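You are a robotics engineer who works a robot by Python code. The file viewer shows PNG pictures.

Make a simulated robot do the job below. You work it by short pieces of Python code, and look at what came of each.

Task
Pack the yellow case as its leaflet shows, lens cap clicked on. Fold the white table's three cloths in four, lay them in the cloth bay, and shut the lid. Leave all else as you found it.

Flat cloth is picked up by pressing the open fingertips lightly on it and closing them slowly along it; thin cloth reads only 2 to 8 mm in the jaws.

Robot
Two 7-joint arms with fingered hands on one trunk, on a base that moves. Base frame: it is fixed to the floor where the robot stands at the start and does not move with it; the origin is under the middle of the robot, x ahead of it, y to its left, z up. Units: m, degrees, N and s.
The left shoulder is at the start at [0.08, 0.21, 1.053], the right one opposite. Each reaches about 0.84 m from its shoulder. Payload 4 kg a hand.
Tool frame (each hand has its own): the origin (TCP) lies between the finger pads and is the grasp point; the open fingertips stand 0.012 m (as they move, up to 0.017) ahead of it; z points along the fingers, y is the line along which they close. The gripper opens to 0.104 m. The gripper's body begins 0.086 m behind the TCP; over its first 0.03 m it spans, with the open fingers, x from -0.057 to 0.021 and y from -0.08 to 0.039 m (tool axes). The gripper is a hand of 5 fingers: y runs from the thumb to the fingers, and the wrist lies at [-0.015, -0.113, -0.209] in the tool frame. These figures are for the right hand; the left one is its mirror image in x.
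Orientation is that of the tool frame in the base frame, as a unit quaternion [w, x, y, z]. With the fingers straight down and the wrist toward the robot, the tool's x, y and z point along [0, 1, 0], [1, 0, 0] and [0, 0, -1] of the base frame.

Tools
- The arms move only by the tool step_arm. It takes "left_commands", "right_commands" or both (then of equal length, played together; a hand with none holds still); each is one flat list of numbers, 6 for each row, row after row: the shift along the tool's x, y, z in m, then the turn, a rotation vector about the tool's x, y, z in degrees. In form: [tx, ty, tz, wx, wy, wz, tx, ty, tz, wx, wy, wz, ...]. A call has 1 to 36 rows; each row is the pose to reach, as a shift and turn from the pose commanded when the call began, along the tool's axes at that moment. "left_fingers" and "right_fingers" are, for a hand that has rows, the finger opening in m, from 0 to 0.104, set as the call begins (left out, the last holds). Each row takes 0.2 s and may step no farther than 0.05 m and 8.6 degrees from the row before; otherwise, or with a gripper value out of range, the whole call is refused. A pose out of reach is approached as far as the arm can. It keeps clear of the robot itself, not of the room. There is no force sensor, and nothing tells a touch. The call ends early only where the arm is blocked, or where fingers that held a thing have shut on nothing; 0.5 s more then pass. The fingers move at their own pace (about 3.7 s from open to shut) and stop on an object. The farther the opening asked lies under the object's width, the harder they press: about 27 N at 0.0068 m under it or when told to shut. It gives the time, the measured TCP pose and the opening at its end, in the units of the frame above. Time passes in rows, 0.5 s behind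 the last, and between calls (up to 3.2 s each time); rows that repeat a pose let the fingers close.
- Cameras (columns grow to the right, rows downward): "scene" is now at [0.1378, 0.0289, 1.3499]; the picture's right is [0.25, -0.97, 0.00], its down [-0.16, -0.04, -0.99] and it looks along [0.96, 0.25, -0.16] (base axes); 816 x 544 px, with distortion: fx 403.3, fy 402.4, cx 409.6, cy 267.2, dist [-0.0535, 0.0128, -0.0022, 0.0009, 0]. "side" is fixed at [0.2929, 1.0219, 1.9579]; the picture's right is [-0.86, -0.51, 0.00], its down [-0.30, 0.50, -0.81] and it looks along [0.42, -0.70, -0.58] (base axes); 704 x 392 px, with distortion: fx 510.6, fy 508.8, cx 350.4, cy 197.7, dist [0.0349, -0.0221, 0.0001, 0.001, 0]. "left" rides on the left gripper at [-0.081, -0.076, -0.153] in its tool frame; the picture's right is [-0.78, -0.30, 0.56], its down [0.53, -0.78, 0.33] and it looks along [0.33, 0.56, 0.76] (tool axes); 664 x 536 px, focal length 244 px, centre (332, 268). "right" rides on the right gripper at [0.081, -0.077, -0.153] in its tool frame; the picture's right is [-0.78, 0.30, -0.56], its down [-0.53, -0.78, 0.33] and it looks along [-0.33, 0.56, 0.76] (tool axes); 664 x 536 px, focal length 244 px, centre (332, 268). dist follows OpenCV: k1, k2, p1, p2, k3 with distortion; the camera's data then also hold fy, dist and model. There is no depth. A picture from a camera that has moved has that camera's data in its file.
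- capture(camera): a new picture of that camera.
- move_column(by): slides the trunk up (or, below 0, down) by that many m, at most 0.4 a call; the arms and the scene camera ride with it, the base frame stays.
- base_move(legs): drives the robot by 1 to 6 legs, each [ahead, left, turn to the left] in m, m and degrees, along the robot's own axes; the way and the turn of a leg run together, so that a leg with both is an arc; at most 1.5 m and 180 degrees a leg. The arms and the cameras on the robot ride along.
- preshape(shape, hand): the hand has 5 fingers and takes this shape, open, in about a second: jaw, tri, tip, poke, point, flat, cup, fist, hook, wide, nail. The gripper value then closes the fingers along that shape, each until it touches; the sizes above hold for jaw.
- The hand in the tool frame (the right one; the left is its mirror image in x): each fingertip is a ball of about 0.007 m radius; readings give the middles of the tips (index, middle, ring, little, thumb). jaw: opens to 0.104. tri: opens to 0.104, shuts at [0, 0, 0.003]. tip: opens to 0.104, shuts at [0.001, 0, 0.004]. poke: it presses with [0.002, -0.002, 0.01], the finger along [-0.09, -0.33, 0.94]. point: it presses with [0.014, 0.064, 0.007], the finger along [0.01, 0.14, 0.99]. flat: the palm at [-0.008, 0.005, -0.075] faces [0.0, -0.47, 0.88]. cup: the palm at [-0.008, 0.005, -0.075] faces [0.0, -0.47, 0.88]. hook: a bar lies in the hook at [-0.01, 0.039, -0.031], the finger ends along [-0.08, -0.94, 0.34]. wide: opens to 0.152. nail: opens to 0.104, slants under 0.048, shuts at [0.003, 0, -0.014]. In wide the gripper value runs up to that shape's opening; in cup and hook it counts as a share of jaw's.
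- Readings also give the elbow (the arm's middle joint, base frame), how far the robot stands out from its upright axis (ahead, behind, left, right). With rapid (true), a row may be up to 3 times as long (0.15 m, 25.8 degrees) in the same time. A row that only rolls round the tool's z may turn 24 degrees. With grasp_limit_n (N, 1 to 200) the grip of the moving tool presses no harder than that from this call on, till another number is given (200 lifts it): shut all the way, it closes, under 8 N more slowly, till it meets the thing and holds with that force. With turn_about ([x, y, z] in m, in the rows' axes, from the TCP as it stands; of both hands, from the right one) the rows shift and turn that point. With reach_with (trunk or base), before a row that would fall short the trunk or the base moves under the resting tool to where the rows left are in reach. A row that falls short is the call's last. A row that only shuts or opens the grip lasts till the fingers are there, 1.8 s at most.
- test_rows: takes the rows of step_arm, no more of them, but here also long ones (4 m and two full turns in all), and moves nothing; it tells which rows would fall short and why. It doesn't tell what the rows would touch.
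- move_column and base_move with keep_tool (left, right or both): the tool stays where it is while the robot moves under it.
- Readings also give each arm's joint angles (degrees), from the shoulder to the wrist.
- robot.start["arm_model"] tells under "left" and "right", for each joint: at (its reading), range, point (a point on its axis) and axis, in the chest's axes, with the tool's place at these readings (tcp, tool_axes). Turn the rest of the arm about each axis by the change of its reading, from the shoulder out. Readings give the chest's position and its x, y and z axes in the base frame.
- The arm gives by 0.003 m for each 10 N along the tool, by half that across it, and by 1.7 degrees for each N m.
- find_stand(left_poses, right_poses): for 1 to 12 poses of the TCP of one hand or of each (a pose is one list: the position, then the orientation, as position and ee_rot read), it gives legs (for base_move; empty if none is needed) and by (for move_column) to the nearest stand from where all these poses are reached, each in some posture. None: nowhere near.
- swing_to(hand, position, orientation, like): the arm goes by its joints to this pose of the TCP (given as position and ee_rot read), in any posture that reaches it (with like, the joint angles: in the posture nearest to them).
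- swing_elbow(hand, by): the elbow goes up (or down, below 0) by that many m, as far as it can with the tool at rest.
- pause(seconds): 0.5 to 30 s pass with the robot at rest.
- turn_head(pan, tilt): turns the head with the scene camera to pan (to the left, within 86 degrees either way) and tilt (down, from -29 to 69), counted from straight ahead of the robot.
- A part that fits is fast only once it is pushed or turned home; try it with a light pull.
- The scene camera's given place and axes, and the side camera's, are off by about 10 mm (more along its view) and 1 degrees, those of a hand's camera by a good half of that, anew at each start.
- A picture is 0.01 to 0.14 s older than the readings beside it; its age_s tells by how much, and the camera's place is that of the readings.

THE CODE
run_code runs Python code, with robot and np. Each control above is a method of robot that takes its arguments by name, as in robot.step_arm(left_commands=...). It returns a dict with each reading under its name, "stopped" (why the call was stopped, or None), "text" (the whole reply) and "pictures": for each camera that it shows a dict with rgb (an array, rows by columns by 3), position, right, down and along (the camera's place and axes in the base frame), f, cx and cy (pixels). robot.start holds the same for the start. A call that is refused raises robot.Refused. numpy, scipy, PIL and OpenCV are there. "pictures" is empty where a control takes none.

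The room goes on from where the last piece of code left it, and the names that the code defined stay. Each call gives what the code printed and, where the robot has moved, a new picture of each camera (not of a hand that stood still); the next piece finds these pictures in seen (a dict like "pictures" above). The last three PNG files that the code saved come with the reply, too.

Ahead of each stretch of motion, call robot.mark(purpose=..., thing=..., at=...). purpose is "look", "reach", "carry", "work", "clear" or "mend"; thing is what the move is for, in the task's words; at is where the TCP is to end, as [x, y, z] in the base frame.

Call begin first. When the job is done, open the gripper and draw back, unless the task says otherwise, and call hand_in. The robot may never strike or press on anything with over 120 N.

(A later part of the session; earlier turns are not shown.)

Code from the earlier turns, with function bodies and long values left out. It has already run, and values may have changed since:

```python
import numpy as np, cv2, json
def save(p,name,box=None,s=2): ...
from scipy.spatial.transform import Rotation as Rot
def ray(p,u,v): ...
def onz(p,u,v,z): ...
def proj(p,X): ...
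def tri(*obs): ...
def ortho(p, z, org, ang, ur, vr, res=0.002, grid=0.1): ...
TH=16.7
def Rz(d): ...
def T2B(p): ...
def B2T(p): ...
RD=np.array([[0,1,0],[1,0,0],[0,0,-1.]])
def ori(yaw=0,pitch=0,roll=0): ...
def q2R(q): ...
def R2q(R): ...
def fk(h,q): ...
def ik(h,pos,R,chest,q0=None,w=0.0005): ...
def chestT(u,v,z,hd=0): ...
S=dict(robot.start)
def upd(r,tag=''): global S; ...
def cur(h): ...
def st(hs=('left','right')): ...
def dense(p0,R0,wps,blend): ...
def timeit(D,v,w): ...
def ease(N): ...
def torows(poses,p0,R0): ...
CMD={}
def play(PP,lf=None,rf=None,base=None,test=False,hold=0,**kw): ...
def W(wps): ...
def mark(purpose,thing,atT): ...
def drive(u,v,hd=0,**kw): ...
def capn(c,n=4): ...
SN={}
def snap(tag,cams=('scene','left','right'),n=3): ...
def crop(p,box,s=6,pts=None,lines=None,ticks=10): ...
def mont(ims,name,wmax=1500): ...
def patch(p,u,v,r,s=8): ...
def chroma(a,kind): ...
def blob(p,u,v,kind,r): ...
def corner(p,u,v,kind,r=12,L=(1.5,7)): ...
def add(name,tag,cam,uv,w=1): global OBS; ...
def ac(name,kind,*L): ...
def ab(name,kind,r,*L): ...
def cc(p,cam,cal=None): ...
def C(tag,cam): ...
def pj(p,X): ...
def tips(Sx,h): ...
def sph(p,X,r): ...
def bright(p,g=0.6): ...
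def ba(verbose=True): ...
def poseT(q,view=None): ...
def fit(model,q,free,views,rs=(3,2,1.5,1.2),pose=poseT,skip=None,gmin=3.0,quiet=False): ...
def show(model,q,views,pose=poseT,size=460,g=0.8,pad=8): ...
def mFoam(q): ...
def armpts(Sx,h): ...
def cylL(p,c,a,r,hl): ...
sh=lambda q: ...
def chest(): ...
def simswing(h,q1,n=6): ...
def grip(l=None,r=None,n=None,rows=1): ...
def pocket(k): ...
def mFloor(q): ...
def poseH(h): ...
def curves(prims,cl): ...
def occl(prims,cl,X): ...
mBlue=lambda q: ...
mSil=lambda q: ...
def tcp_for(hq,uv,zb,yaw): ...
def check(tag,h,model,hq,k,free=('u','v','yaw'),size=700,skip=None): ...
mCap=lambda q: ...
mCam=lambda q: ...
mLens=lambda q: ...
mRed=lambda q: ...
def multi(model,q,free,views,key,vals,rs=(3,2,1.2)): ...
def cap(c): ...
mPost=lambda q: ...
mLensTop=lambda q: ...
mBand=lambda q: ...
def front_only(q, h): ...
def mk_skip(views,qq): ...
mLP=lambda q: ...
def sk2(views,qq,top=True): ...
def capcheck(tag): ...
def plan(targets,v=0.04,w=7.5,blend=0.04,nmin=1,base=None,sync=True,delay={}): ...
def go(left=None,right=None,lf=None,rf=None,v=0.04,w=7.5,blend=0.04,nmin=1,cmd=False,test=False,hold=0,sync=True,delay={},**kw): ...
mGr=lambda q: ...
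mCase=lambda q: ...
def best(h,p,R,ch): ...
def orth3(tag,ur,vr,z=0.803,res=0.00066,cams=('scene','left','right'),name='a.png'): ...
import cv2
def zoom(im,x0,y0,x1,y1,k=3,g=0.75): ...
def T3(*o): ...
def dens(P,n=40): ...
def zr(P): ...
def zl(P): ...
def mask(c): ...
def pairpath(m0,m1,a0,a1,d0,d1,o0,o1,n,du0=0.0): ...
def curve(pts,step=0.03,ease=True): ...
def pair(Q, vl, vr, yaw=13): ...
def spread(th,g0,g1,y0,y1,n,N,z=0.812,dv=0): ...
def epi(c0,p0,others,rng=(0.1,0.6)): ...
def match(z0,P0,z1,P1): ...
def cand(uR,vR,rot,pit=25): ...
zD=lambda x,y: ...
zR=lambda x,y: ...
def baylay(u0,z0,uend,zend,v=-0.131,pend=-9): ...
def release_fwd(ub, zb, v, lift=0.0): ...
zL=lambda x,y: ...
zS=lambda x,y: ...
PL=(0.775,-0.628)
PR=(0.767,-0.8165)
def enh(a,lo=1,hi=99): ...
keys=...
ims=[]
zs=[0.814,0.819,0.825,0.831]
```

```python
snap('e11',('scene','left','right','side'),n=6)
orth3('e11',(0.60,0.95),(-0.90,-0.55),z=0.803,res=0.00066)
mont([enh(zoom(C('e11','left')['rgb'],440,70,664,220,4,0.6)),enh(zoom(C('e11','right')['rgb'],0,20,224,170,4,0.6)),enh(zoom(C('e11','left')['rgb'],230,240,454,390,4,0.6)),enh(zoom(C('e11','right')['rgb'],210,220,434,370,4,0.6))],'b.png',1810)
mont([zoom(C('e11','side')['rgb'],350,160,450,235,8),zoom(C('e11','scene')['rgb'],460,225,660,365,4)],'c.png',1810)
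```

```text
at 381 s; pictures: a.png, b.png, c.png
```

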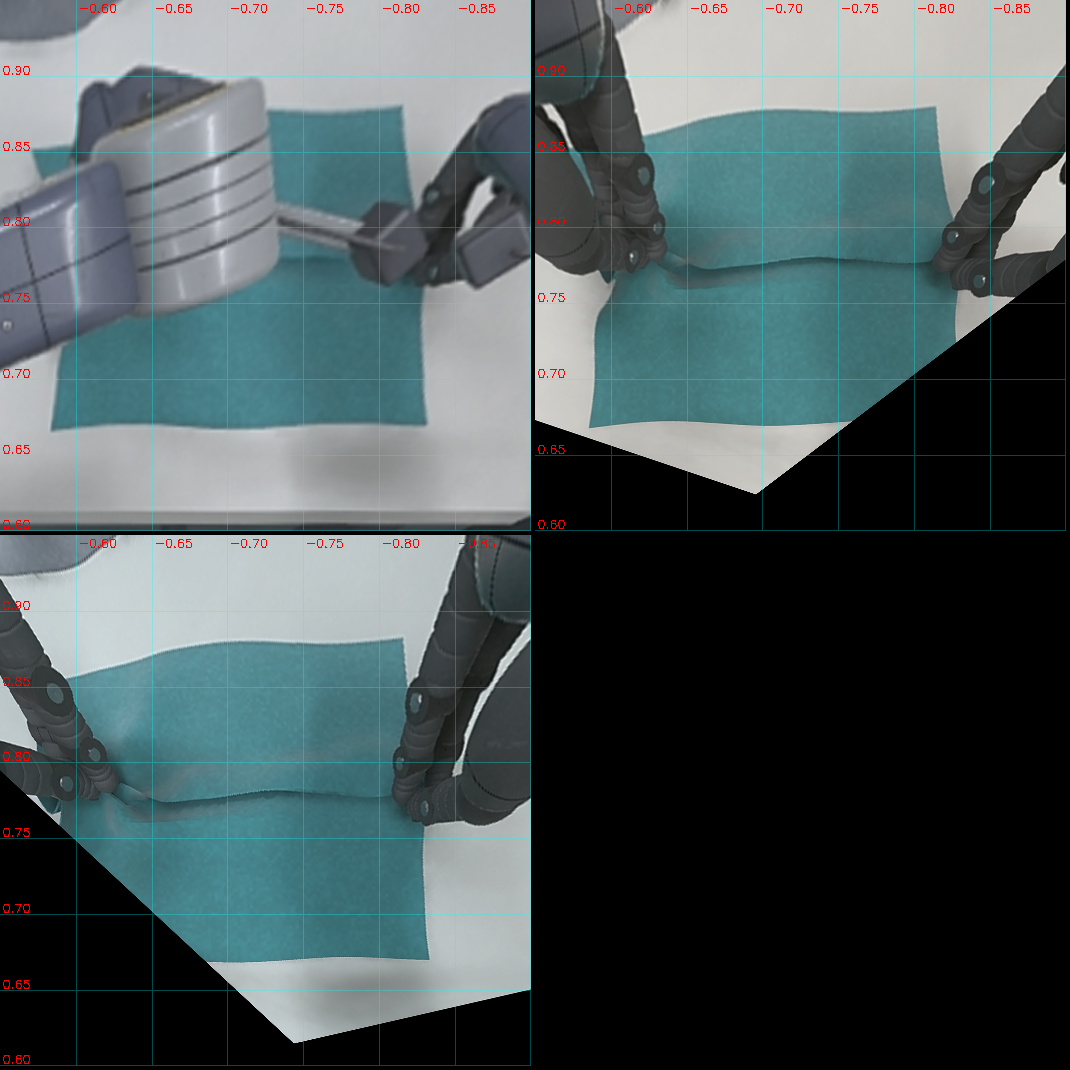

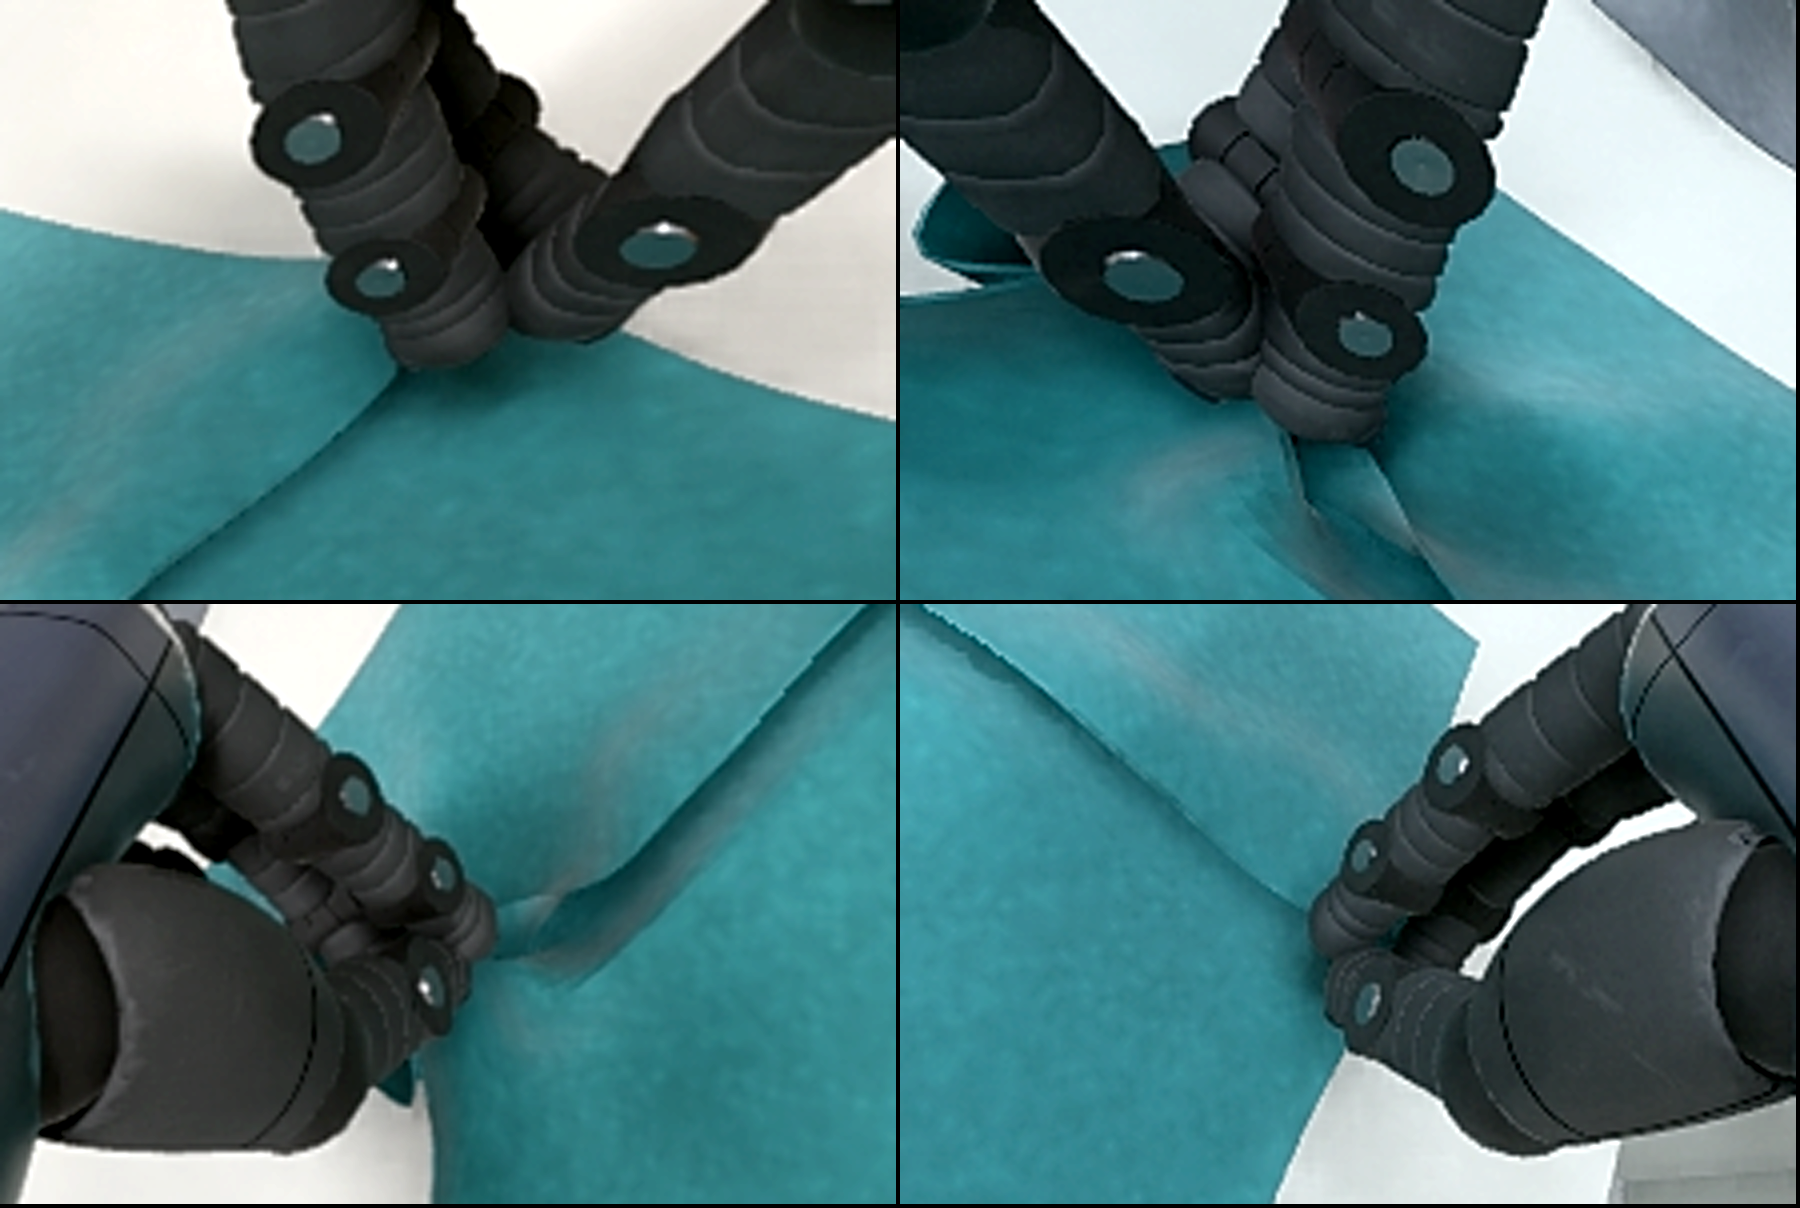

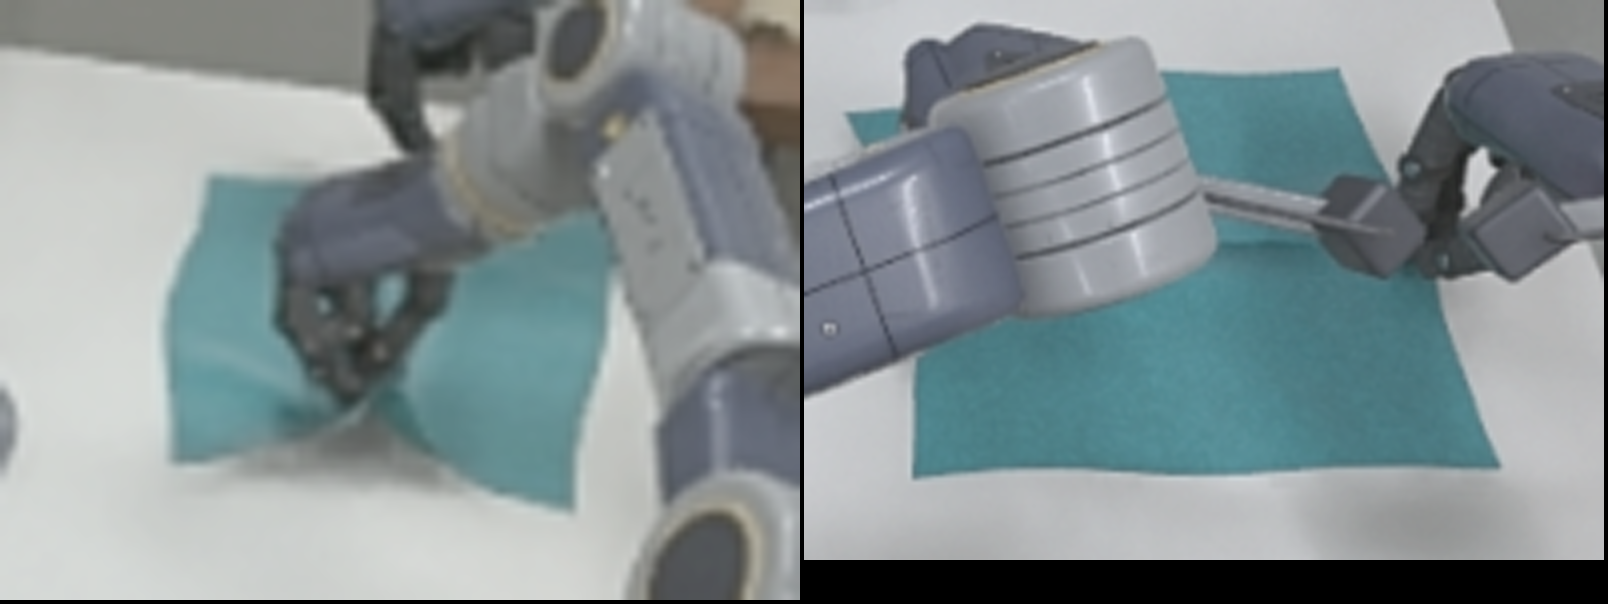

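```python
def pose_of(s,h):
    q=s[h+'_ee_rot'] if h+'_ee_rot' in s else None
    R=Rot.from_quat([q[1],q[2],q[3],q[0]]).as_matrix(); Rt=Rz(-TH)@R
    M=RD.T@Rt
    return B2T(np.array(s[h+'_position'])).round(3),Rt[:,1].round(2),Rt[:,2].round(2),s[h+'_joint angles']
for t in ('d4','d7','d20','d22','d27','d29','d32','d35','d36'):
    s=SN[t]['S']; print(t,'chest',s['chest position'][2],B2T([*s['robot x, y, heading'][:2],0])[:2])
    for h in ('left','right'): print('   ',h,*pose_of(s,h))
for h in ('left','right'): print([j['range'] for j in robot.start['arm_model'][h]['joints']] if 'joints' in robot.start['arm_model'][h] else robot.start['arm_model'][h].keys())
```

```text
d4 chest 1.2025 [ 0.2952 -0.4448]
    left [ 0.78  -0.329  1.116] [ 0.89 -0.16  0.42] [ 0.42 -0.07 -0.91] [26.8, 51.6, -42.6, 127.8, 20.4, -101.1, 30.2]
    right [ 0.76  -0.562  0.981] [0.97 0.17 0.18] [-0.    0.72 -0.7 ] [42.9, 15.9, -29.2, 111.4, 59.2, -82.6, 6.6]
d7 chest 1.2025 [ 0.2952 -0.4448]
    left [ 0.78  -0.328  1.115] [ 0.89 -0.16  0.42] [ 0.42 -0.07 -0.91] [26.8, 51.6, -42.7, 127.9, 20.4, -101.1, 30.2]
    right [ 0.793 -0.369  0.95 ] [1. 0. 0.] [-0.    0.95 -0.31] [17.7, 11.1, -37.9, 96.4, 53.4, -41.8, 32.4]
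d20 chest 1.2027 [ 0.2952 -0.4448]
    left [ 0.78  -0.329  1.122] [ 0.89 -0.16  0.42] [ 0.41 -0.08 -0.91] [31.0, 56.7, -46.7, 127.6, 25.3, -99.9, 35.6]
    right [ 0.808 -0.359  0.967] [ 1.  0. -0.] [-0.    0.97 -0.26] [22.5, 16.7, -47.0, 93.9, 56.5, -36.6, 37.5]
d22 chest 1.203 [ 0.2952 -0.4448]
    left [ 0.759 -0.269  0.98 ] [ 0.97 -0.17  0.18] [-0.   -0.72 -0.7 ] [55.1, 20.9, -33.1, 105.9, 68.1, -86.5, 0.9]
    right [ 0.779 -0.519  1.126] [0.89 0.15 0.42] [ 0.42  0.07 -0.91] [23.5, 62.0, -51.7, 125.4, 20.8, -103.4, 44.7]
d27 chest 1.2037 [ 0.2952 -0.4448]
    left [ 0.816 -0.52   0.949] [ 1.  0. -0.] [ 0.   -1.   -0.09] [6.8, 11.5, -23.7, 84.8, 80.9, -37.4, 11.0]
    right [ 0.78  -0.521  1.125] [-0.    0.91  0.42] [-0.    0.42 -0.91] [44.2, 78.4, -62.3, 82.9, 123.7, -76.9, -51.8]
d29 chest 1.2028 [ 0.2952 -0.4448]
    left [ 0.801 -0.35   1.144] [ 0.9  -0.08  0.42] [ 0.42 -0.04 -0.91] [11.0, 55.7, -33.5, 121.1, 9.5, -108.2, 28.9]
    right [ 0.78  -0.543  0.979] [0.99 0.09 0.08] [-0.04  0.88 -0.47] [75.9, 56.1, -97.0, 103.1, 103.0, -31.4, 16.8]
d32 chest 1.2026 [ 0.2952 -0.4448]
    left [ 0.799 -0.369  1.145] [ 0.   -0.91  0.42] [-0.   -0.42 -0.91] [19.9, 64.9, -20.2, 76.1, 91.2, -104.2, -44.7]
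    right [ 0.769 -0.401  0.984] [ 0.97  0.25 -0.  ] [-0.25  0.96 -0.11] [53.4, 39.0, -88.3, 90.7, 116.9, -32.2, 7.4]
d35 chest 1.203 [ 0.2952 -0.4448]
    left [ 0.8   -0.369  1.145] [ 0.   -0.91  0.42] [-0.   -0.42 -0.91] [19.9, 64.9, -20.2, 75.9, 91.2, -104.2, -44.9]
    right [ 0.737 -0.365  0.982] [ 0.97  0.26 -0.  ] [-0.26  0.96 -0.1 ] [53.2, 36.6, -94.0, 95.5, 111.4, -25.3, 11.1]
d36 chest 1.203 [ 0.2952 -0.4448]
    left [ 0.8   -0.316  1.061] [ 0.95 -0.18  0.26] [ 0.26 -0.05 -0.96] [25.9, 44.6, -39.0, 119.8, 21.6, -99.1, 21.3]
    right [ 0.799 -0.504  1.061] [0.95 0.18 0.26] [ 0.26  0.05 -0.96] [36.4, 98.4, -87.7, 116.3, 47.7, -72.9, 78.3]
dict_keys(['at', 'range', 'point', 'axis', 'slides', 'tcp', 'tool_axes'])
dict_keys(['at', 'range', 'point', 'axis', 'slides', 'tcp', 'tool_axes'])
at 381 s; pictures: none, as the robot has not moved
```

```python
Lw=[((0.778,-0.60,0.90),ori(-12,6),0.025),((0.785,-0.50,1.06),ori(-11,16),0.035),((0.79,-0.42,1.17),ori(-10,24),0.035)]
Rw=[((0.768,-0.815,0.89),ori(6,2,8)),((0.775,-0.72,0.95),ori(4,4,45)),((0.78,-0.60,0.955),ori(0,4,66))]
r=go(left=Lw,right=Rw,test=True)
if 'short' not in r['text'] or 'no row' in r['text'].lower():
    mark('work','teal cloth',(0.79,-0.42,1.17))
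    go(left=Lw,right=Rw,rf=0.06,cmd=True)
    st()
```

```text
14 rows; every row is in reach
left fingertips at the last pose, as now bent (base frame): [[0.88, -0.184, 1.167], [0.876, -0.164, 1.167], [0.842, -0.154, 1.228], [0.839, -0.142, 1.231], [0.874, -0.176, 1.167]]
right fingertips at the last pose, as now bent (base frame): [[0.919, -0.343, 0.961], [0.922, -0.35, 0.945], [0.933, -0.415, 0.956], [0.935, -0.425, 0.948], [0.911, -0.351, 0.954]]
left off target by [-0.002   0.0001 -0.0007]
right off target by [-0.001  -0.0002 -0.0021]
t 383.9 base T [ 0.2952 -0.4449] 0.3 chest z 1.2031 head [-0.1, 56.0]
left [ 0.788  -0.4199  1.1693] y [ 0.896 -0.165  0.413] z [ 0.407 -0.067 -0.911] gap 0.0 tri q [1.2, 64.2, -35.6, 115.9, 10.8, -112.1, 34.4] elb [ 0.638 -0.219  1.058]
right [ 0.779  -0.6002  0.9529] y [0.997 0.004 0.075] z [ 0.026  0.915 -0.402] gap 0.0612 tri q [85.1, 56.6, -103.7, 97.5, 125.6, -31.1, -5.5] elb [ 0.381 -0.911  1.042]
at 384 s; pictures: scene, right, left, side
```

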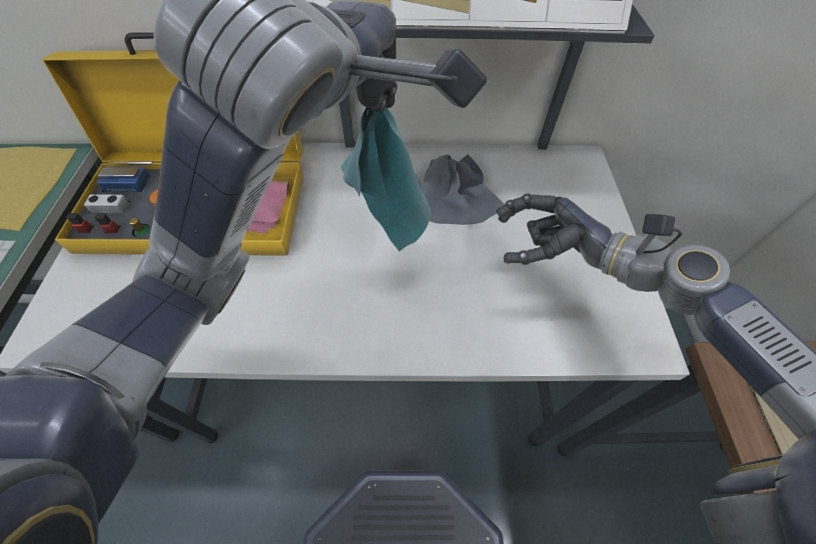

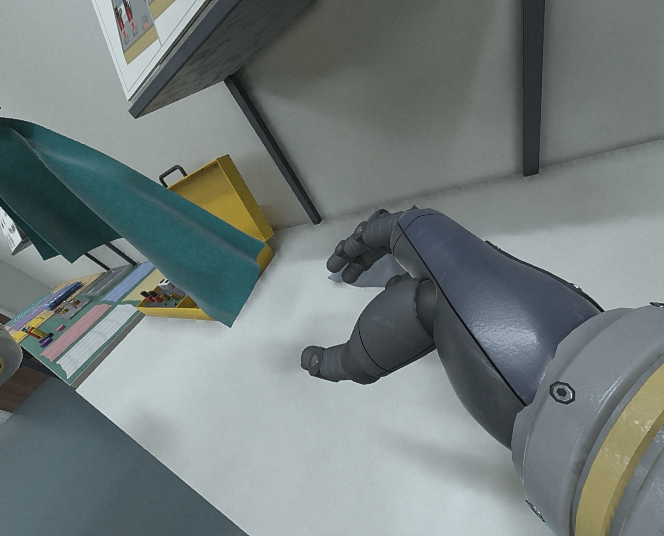

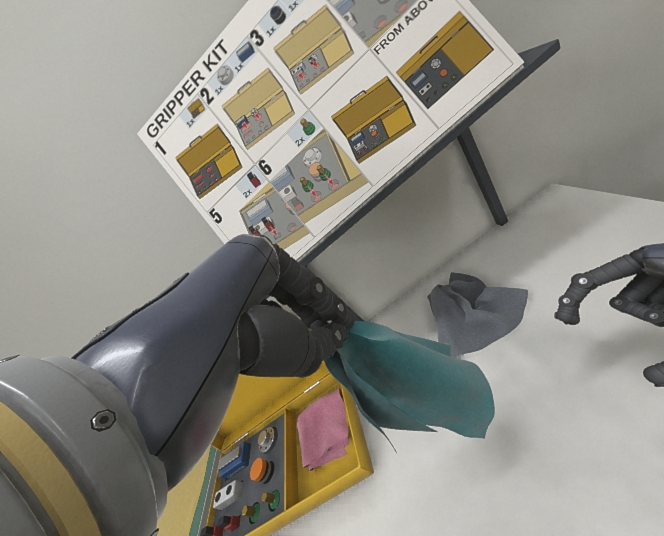

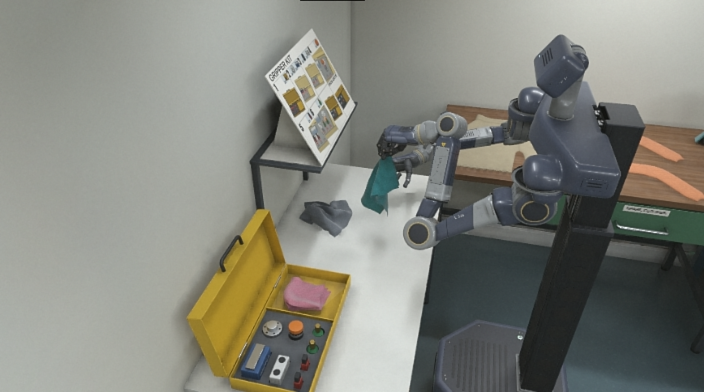

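```python
snap('f1',('scene','left','right','side'),n=6)
def zg(tag,cam,x0,y0,x1,y1,k,g=0.65,step=20):
    z=zoom(C(tag,cam)['rgb'],x0,y0,x1,y1,k,g).copy()
    for x in range((x0//step+1)*step,x1,step):
        X=int((x-x0+0.5)*k); cv2.line(z,(X,0),(X,6),(255,0,0),1); cv2.putText(z,str(x),(X-12,18),0,0.38,(255,0,0),1)
    for y in range((y0//step+1)*step,y1,step):
        Y=int((y-y0+0.5)*k); cv2.line(z,(0,Y),(6,Y),(255,0,0),1); cv2.putText(z,str(y),(8,Y+4),0,0.38,(255,0,0),1)
    return z
mont([zg('f1','scene',325,95,450,265,5),zg('f1','right',0,100,290,345,3),zg('f1','left',315,305,510,465,4),zg('f1','side',350,145,415,225,8)],'a.png',1600)
```

```text
at 385 s; pictures: a.png
```

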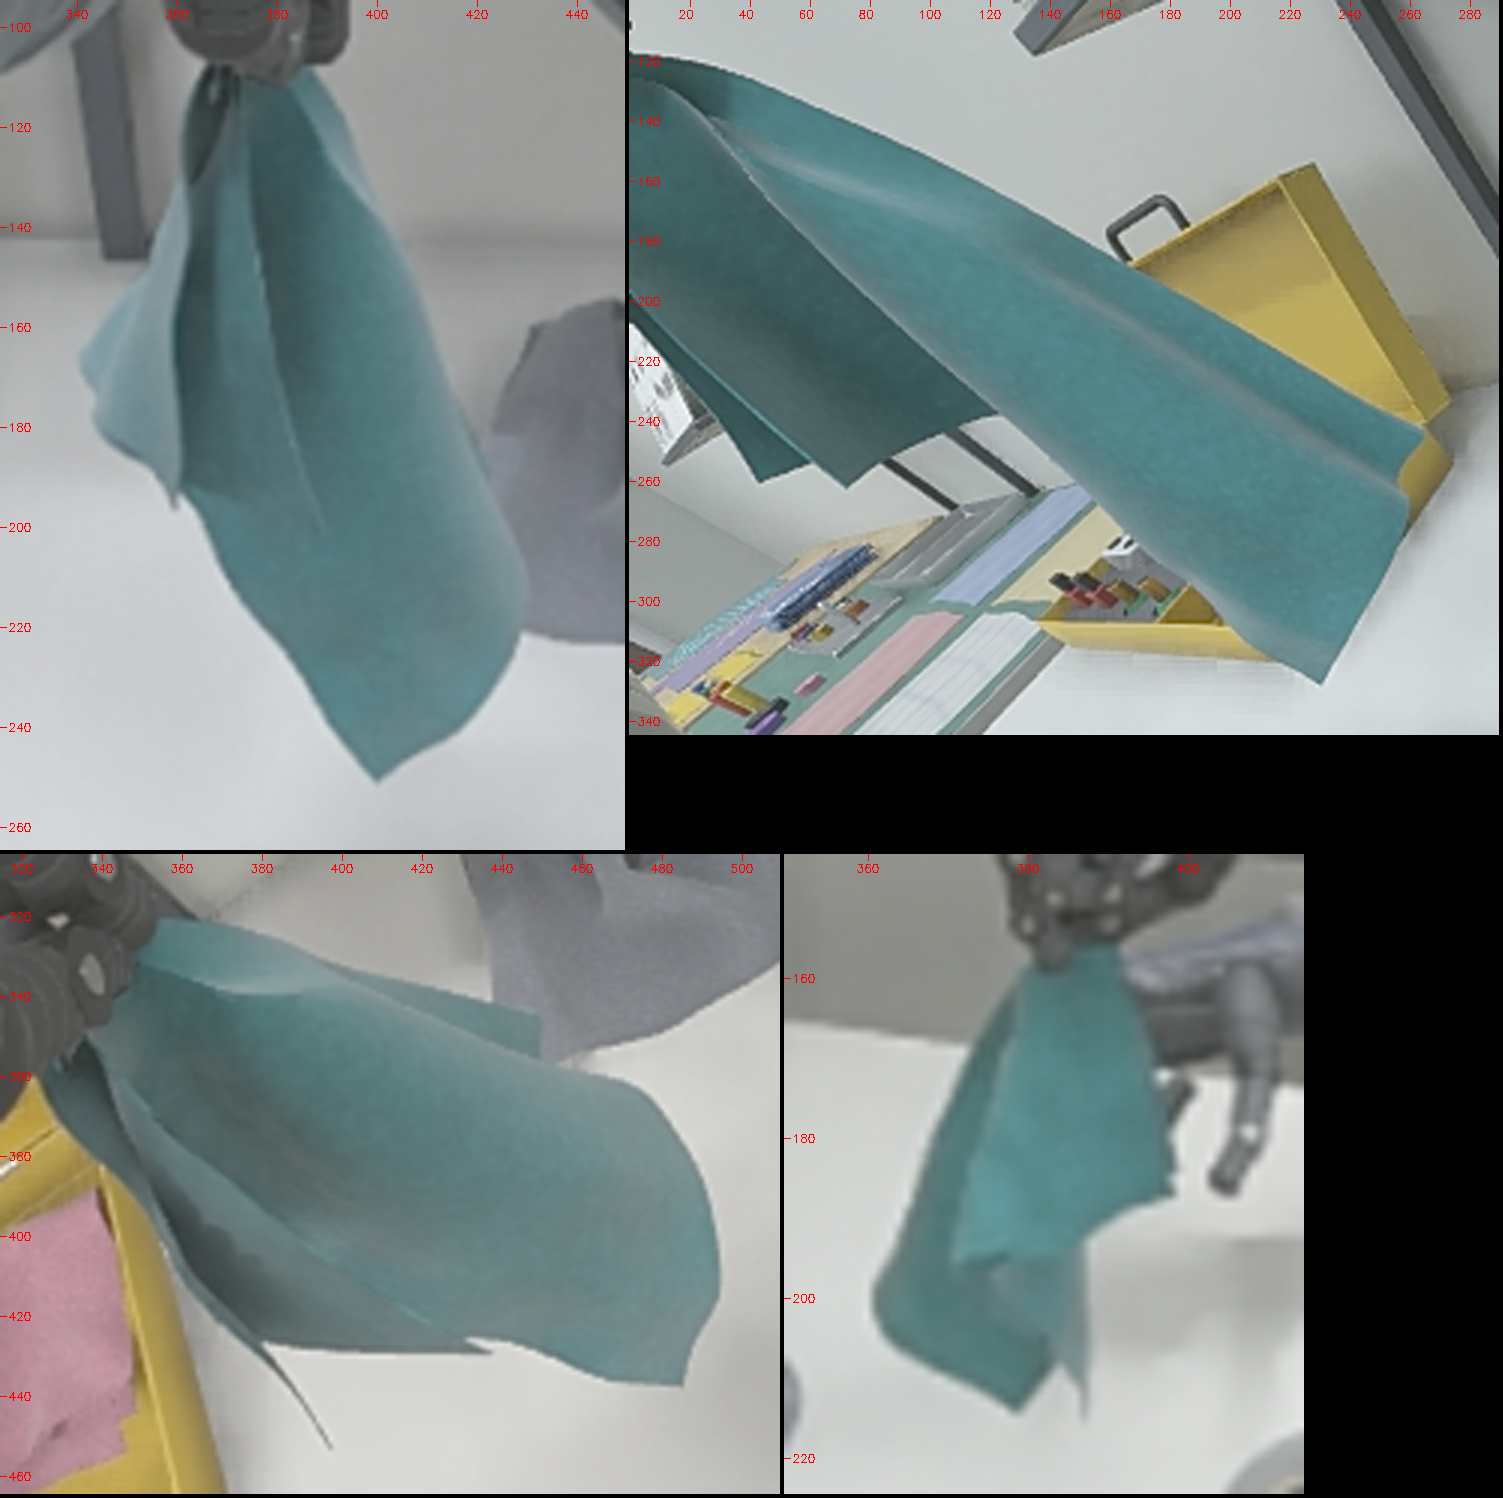

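```python
c=lambda k:C('f1',k)
print('D',T3((c('right'),231,327),(c('scene'),400,250.5),(c('left'),485,437)))
print('A',T3((c('right'),72,262),(c('scene'),388.5,200),(c('left'),437,429)))
print('B',T3((c('right'),45,260),(c('scene'),359,196),(c('left'),397,453)))
print('fl',T3((c('right'),264,243),(c('left'),449,345)))
print('fl2',T3((c('right'),259,268),(c('left'),476,364)))
for nm,P in (('D',tri((c('right'),231,327),(c('scene'),400,250.5),(c('left'),485,437))[0]),('A',tri((c('right'),72,262),(c('scene'),388.5,200),(c('left'),437,429))[0]),('B',tri((c('right'),45,260),(c('scene'),359,196),(c('left'),397,453))[0]),('fl',tri((c('right'),264,243),(c('left'),449,345))[0])):
    print(nm,pj(c('side'),P))
for z in (0.90,0.91,0.92,0.93,0.94): 
    P=onz(c('side'),379,214,z); print(z,B2T(P),pj(c('right'),P),pj(c('scene'),P),pj(c('left'),P))
```

```text
D (array([ 0.771 , -0.44  ,  0.9196]), [0.0005, 0.0005, 0.0001])
A (array([ 0.739 , -0.4285,  1.065 ]), [0.0003, 0.0007, 0.0006])
B (array([ 0.735 , -0.3945,  1.0754]), [0.0006, 0.0005, 0.0003])
fl (array([ 0.8595, -0.4745,  0.9668]), [0.0017, 0.0017])
fl2 (array([ 0.8242, -0.4854,  0.959 ]), [0.0015, 0.0015])
D [[387.4579 217.1044]]
A [[399.0696 184.1608]]
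B [[398.7857 187.5643]]
fl [[363.9392 196.0499]]
0.9 [ 0.8057 -0.4753  0.9   ] [[275.2193 313.1264]] [[422.0548 240.321 ]] [[495.0305 399.2873]]
0.91 [ 0.8035 -0.4624  0.91  ] [[262.4113 309.6711]] [[414.2326 237.4853]] [[484.7357 403.1926]]
0.92 [ 0.8014 -0.4494  0.92  ] [[249.6174 306.2196]] [[406.1757 234.5651]] [[474.1719 407.1999]]
0.93 [ 0.7993 -0.4365  0.93  ] [[236.8378 302.7719]] [[397.8744 231.5569]] [[463.3284 411.3133]]
0.94 [ 0.7972 -0.4236  0.94  ] [[224.0723 299.328 ]] [[389.3187 228.4572]] [[452.194 415.537]]
at 385 s; pictures: none, as the robot has not moved
```

```python
print('Aflute',T3((c('scene'),361.5,192),(c('left'),380,426)))
print('Bflute',T3((c('scene'),343,179),(c('side'),371,195)))
print('Bflute',T3((c('scene'),340.5,168),(c('side'),371,195)))
for z in (1.0,1.02,1.04,1.06): 
    P=onz(c('side'),371,195,z); print(z,B2T(P),pj(c('scene'),P),pj(c('left'),P),pj(c('right'),P))
print('side-A',[ (z,B2T(onz(c('scene'),361.5,192,z)).round(3),pj(c('left'),onz(c('scene'),361.5,192,z)).round(0)) for z in (1.0,1.02,1.04,1.06)])
print(robot.start['arm_model']['left']['range'])
```

```text
Aflute (array([ 0.7594, -0.3895,  1.0637]), [0.0069, 0.0069])
Bflute (array([ 0.8094, -0.3675,  1.0434]), [0.0099, 0.0099])
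Bflute (array([ 0.8126, -0.363 ,  1.0521]), [0.0037, 0.0037])
1.0 [ 0.8291 -0.44    1.    ] [[400.0293 185.26  ]] [[427.7692 364.9902]] [[212.1485 244.7279]]
1.02 [ 0.824  -0.4122  1.02  ] [[380.0681 177.4398]] [[402.6763 374.032 ]] [[183.0373 238.1004]]
1.04 [ 0.8188 -0.3844  1.04  ] [[358.7161 169.0934]] [[376.0625 383.6219]] [[154.1058 231.5137]]
1.06 [ 0.8136 -0.3566  1.06  ] [[335.8461 160.1745]] [[347.7852 393.8112]] [[125.3525 224.9676]]
side-A [(1.0, array([ 0.815, -0.385,  1.   ]), array([[396., 400.]])), (1.02, array([ 0.795, -0.388,  1.02 ]), array([[396., 408.]])), (1.04, array([ 0.776, -0.391,  1.04 ]), array([[396., 418.]])), (1.06, array([ 0.756, -0.394,  1.06 ]), array([[396., 431.]]))]
[[-107.0, 107.0], [-66.0, 124.0], [-147.0, 147.0], [2.0, 147.0], [-164.0, 164.0], [-115.0, 115.0], [-172.0, 172.0]]
at 385 s; pictures: none, as the robot has not moved
```

```python
Lw=[((0.82,-0.36,1.13),ori(25,24),0.02)]
Rg=ori(-30,0,70); zt=(Rz(-TH)@Rg)[:,2]; G=np.array([0.792,-0.359,1.042]); pre=G-0.08*zt
Rw=[((0.755,-0.52,1.03),ori(-18,2,68)),(tuple(pre),Rg)]
r=go(left=Lw,right=Rw,test=True,w=5)
if 'every row is in reach' in r['text']:
    mark('reach','teal cloth',tuple(pre))
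    go(left=Lw,right=Rw,rf=0.05,w=5,cmd=True)
    st()
```

```text
9 rows; every row is in reach
left fingertips at the last pose, as now bent (base frame): [[0.897, -0.115, 1.126], [0.882, -0.101, 1.126], [0.849, -0.112, 1.187], [0.839, -0.105, 1.19], [0.888, -0.112, 1.126]]
right fingertips at the last pose, as now bent (base frame): [[0.882, -0.191, 1.076], [0.881, -0.197, 1.06], [0.824, -0.246, 1.064], [0.821, -0.255, 1.055], [0.809, -0.177, 1.067]]
left off target by [-0.0018 -0.0003 -0.0006]
right off target by [-0.0023 -0.0006 -0.0028]
t 389.0 base T [ 0.2952 -0.4448] 0.3 chest z 1.2028 head [-0.1, 56.0]
left [ 0.8182 -0.3603  1.1294] y [0.823 0.386 0.416] z [ 0.378  0.175 -0.909] gap 0.0 tri q [16.8, 96.4, -79.5, 105.6, 36.5, -115.6, 94.6] elb [ 0.655 -0.13   1.233]
right [ 0.7521 -0.4247  1.0666] y [ 0.867 -0.498  0.003] z [ 0.469  0.816 -0.337] gap 0.051 tri q [71.7, -36.6, -88.2, 129.2, -6.4, -53.3, 44.9] elb [ 0.302 -0.494  0.962]
at 389 s; pictures: scene, right, left, side
```

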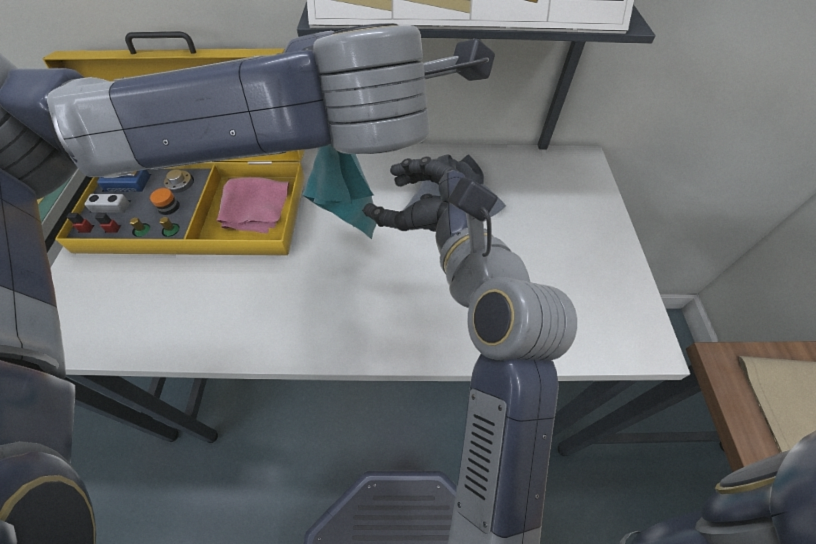

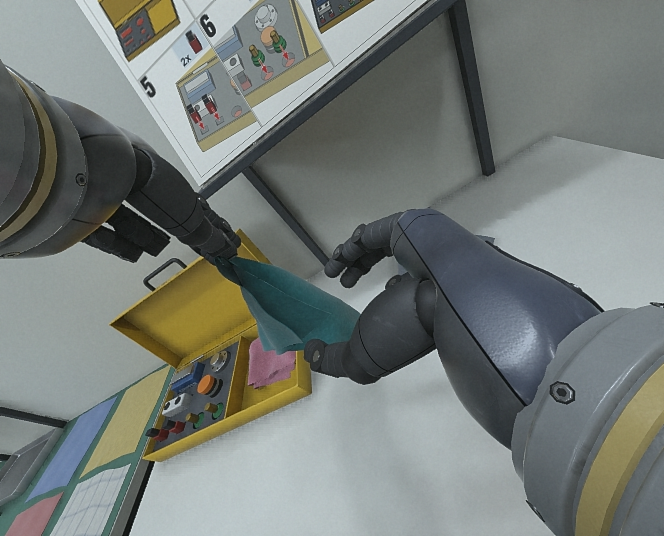

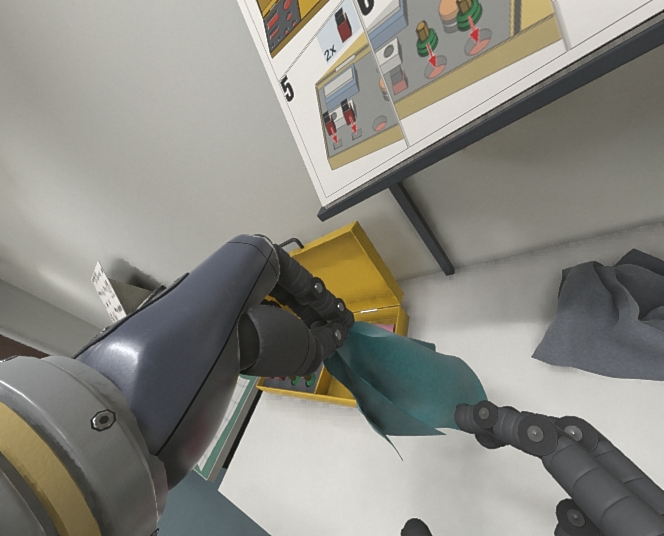

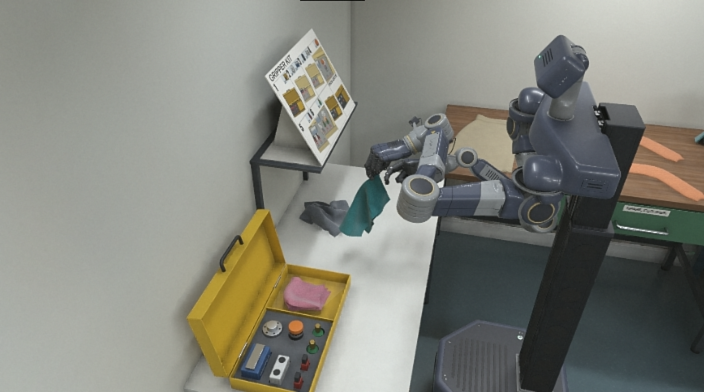

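```python
snap('f2',('scene','left','right','side'),n=6)
mont([zg('f2','scene',295,140,420,245,6),zg('f2','right',205,240,375,380,5),zg('f2','left',315,305,510,475,4),zg('f2','side',335,160,415,240,8)],'a.png',1700)
```

```text
at 391 s; pictures: a.png
```

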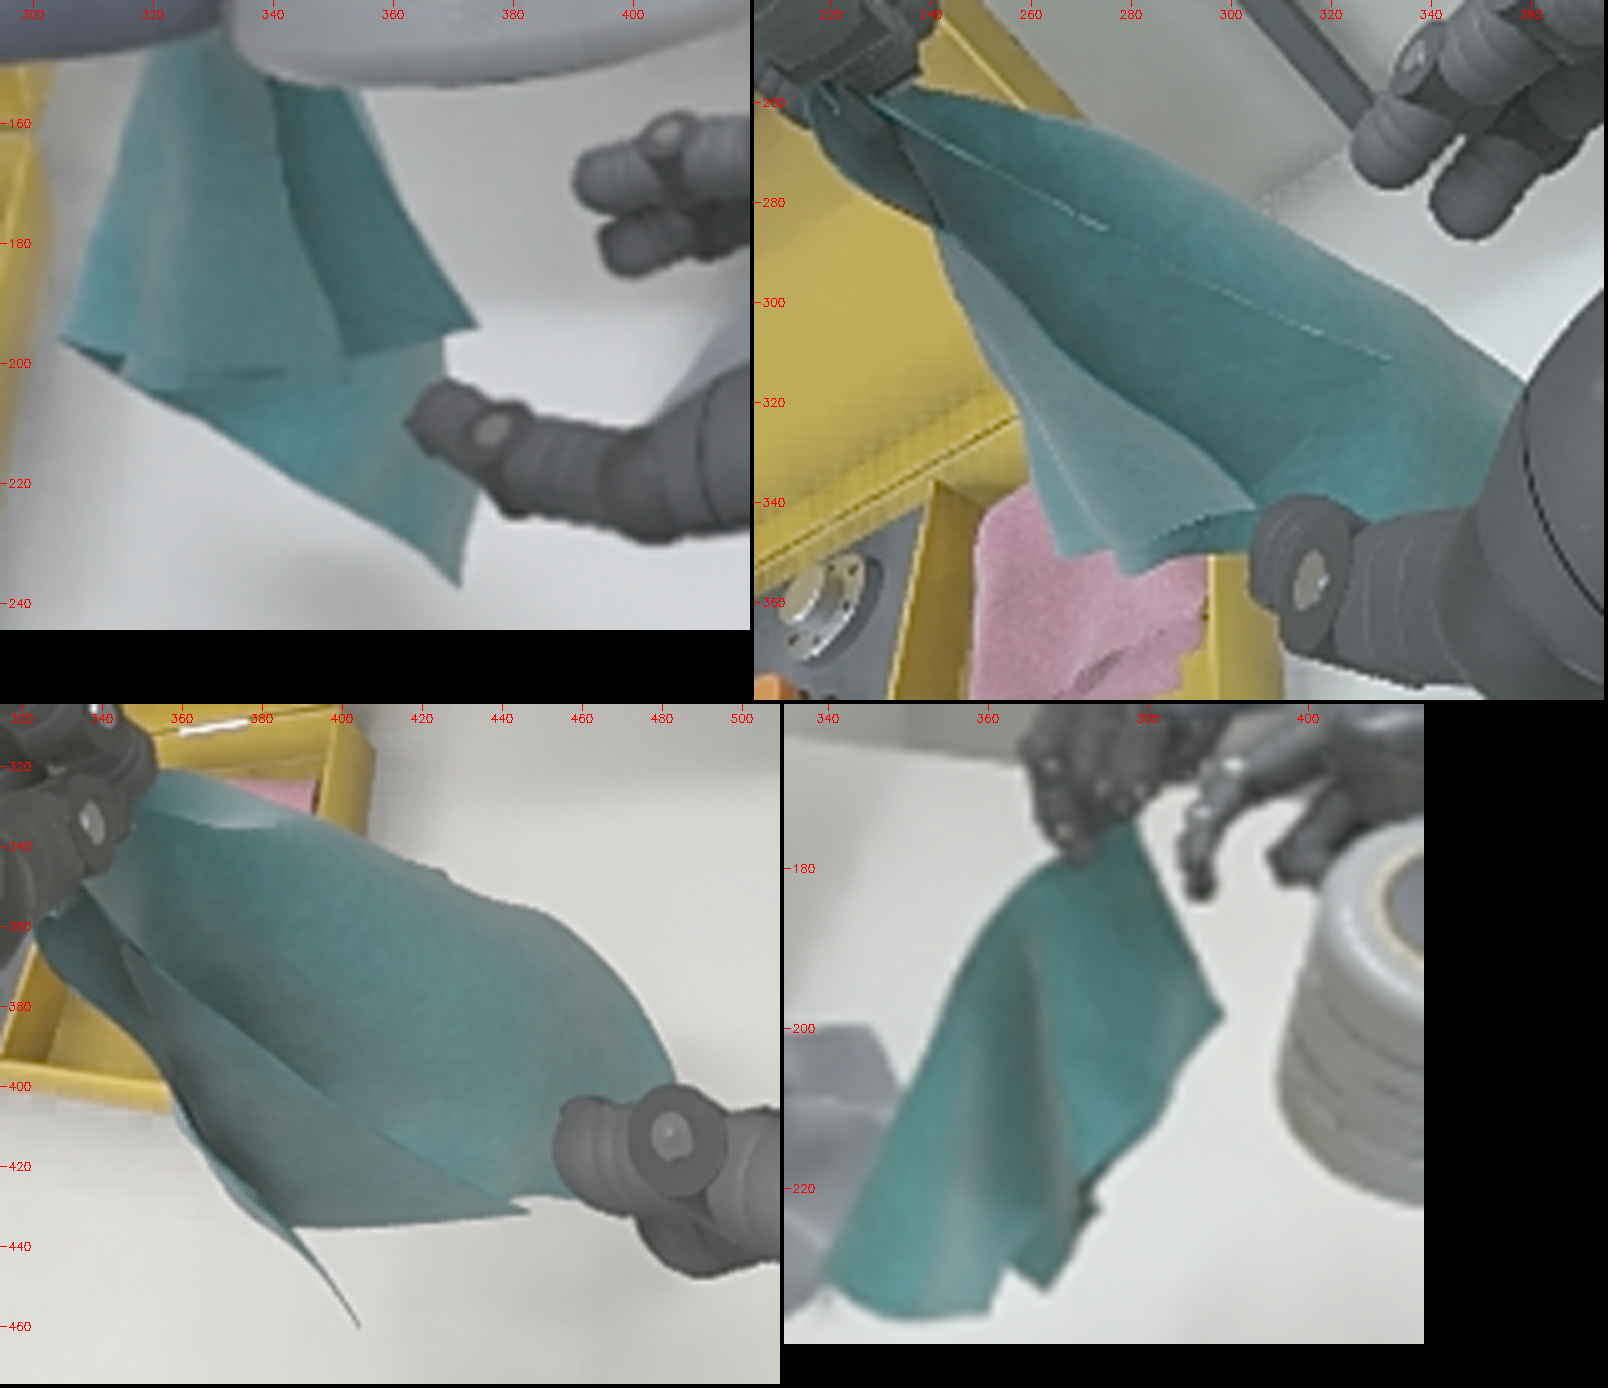

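```python
c=lambda k:C('f2',k)
def tool(X,h): 
    p,R=cur(h); return (R.T@(X-p)).round(4)
for nm,o in (('A',((c('right'),332,311.5),(c('scene'),374.3,194),(c('left'),447,431.5))),('B',((c('right'),304,341.5),(c('scene'),352.5,201),(c('left'),404.5,460.5),(c('side'),389.3,198))),('Bfl',((c('right'),279,354),(c('scene'),315,202))),('fl',((c('right'),267,350),(c('scene'),304,196)))):
    X,e=tri(*o); print(nm,B2T(X).round(4),e,'tool',tool(X,'right'))
print('grip L in right tool',tool(cur('left')[0],'right'))
# near-half body: corner D and its outline
X,e=tri((c('scene'),371,237),(c('side'),367,233)); print('D?',B2T(X),e,tool(X,'right'))
X,e=tri((c('scene'),371,237),(c('side'),374,223)); print('D?',B2T(X),e,tool(X,'right'))
```

```text
A [ 0.7834 -0.4054  1.0288] [0.0007, 0.0006, 0.0002] tool [-0.0247  0.0175  0.0432]
B [ 0.7583 -0.3797  1.0407] [0.0018, 0.0002, 0.0014, 0.0022] tool [-0.0101 -0.0171  0.0484]
Bfl [ 0.7858 -0.3222  1.0088] [0.0003, 0.0003] tool [-0.0188 -0.022   0.119 ]
fl [ 0.7972 -0.3055  1.0099] [0.0007, 0.0007] tool [-0.0109 -0.0203  0.1376]
grip L in right tool [0.089  0.0255 0.0625]
D? [ 0.828  -0.3887  0.88  ] [0.0008, 0.0008] [-0.1526  0.0474  0.1279]
D? [ 0.8035 -0.3941  0.9183] [0.0055, 0.0055] [-0.1222  0.0289  0.0991]
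at 391 s; pictures: none, as the robot has not moved
```

```python
p,R=cur('right'); Gp=p+R@np.array([0.005,0.0,0.067])
mark('reach','teal cloth',tuple(B2T(Gp)))
go(right=[(tuple(B2T(Gp)),R,0.018)])
snap('f3',('left','right'))
play({'right':[(Gp,R)]},base={'right':CMD['right']},rf=0.0,hold=8,grasp_limit_n=15)
st(['right']); print([S['right_fingertips'][i] for i in (0,1,4)])
snap('f4',('scene','left','right','side'))
mont([zg('f3','right',205,220,405,400,4),zg('f3','left',315,305,530,490,4),zg('f4','right',205,220,405,400,4),zg('f4','left',315,305,530,490,4)],'a.png',1700)
```

```text
t 397.8 base T [ 0.2952 -0.4448] 0.3 chest z 1.2028 head [-0.1, 56.0]
right [ 0.7849 -0.3683  1.0482] y [ 0.867 -0.498  0.003] z [ 0.469  0.816 -0.337] gap 0.0 tri q [76.5, -42.6, -94.3, 116.1, -13.2, -43.4, 45.6] elb [ 0.31  -0.466  0.981]
[[0.007, 0.0015, 0.0036], [-0.007, 0.0016, 0.0048], [0.0001, -0.0123, 0.004]]
at 398 s; pictures: scene, right, side, a.png
```

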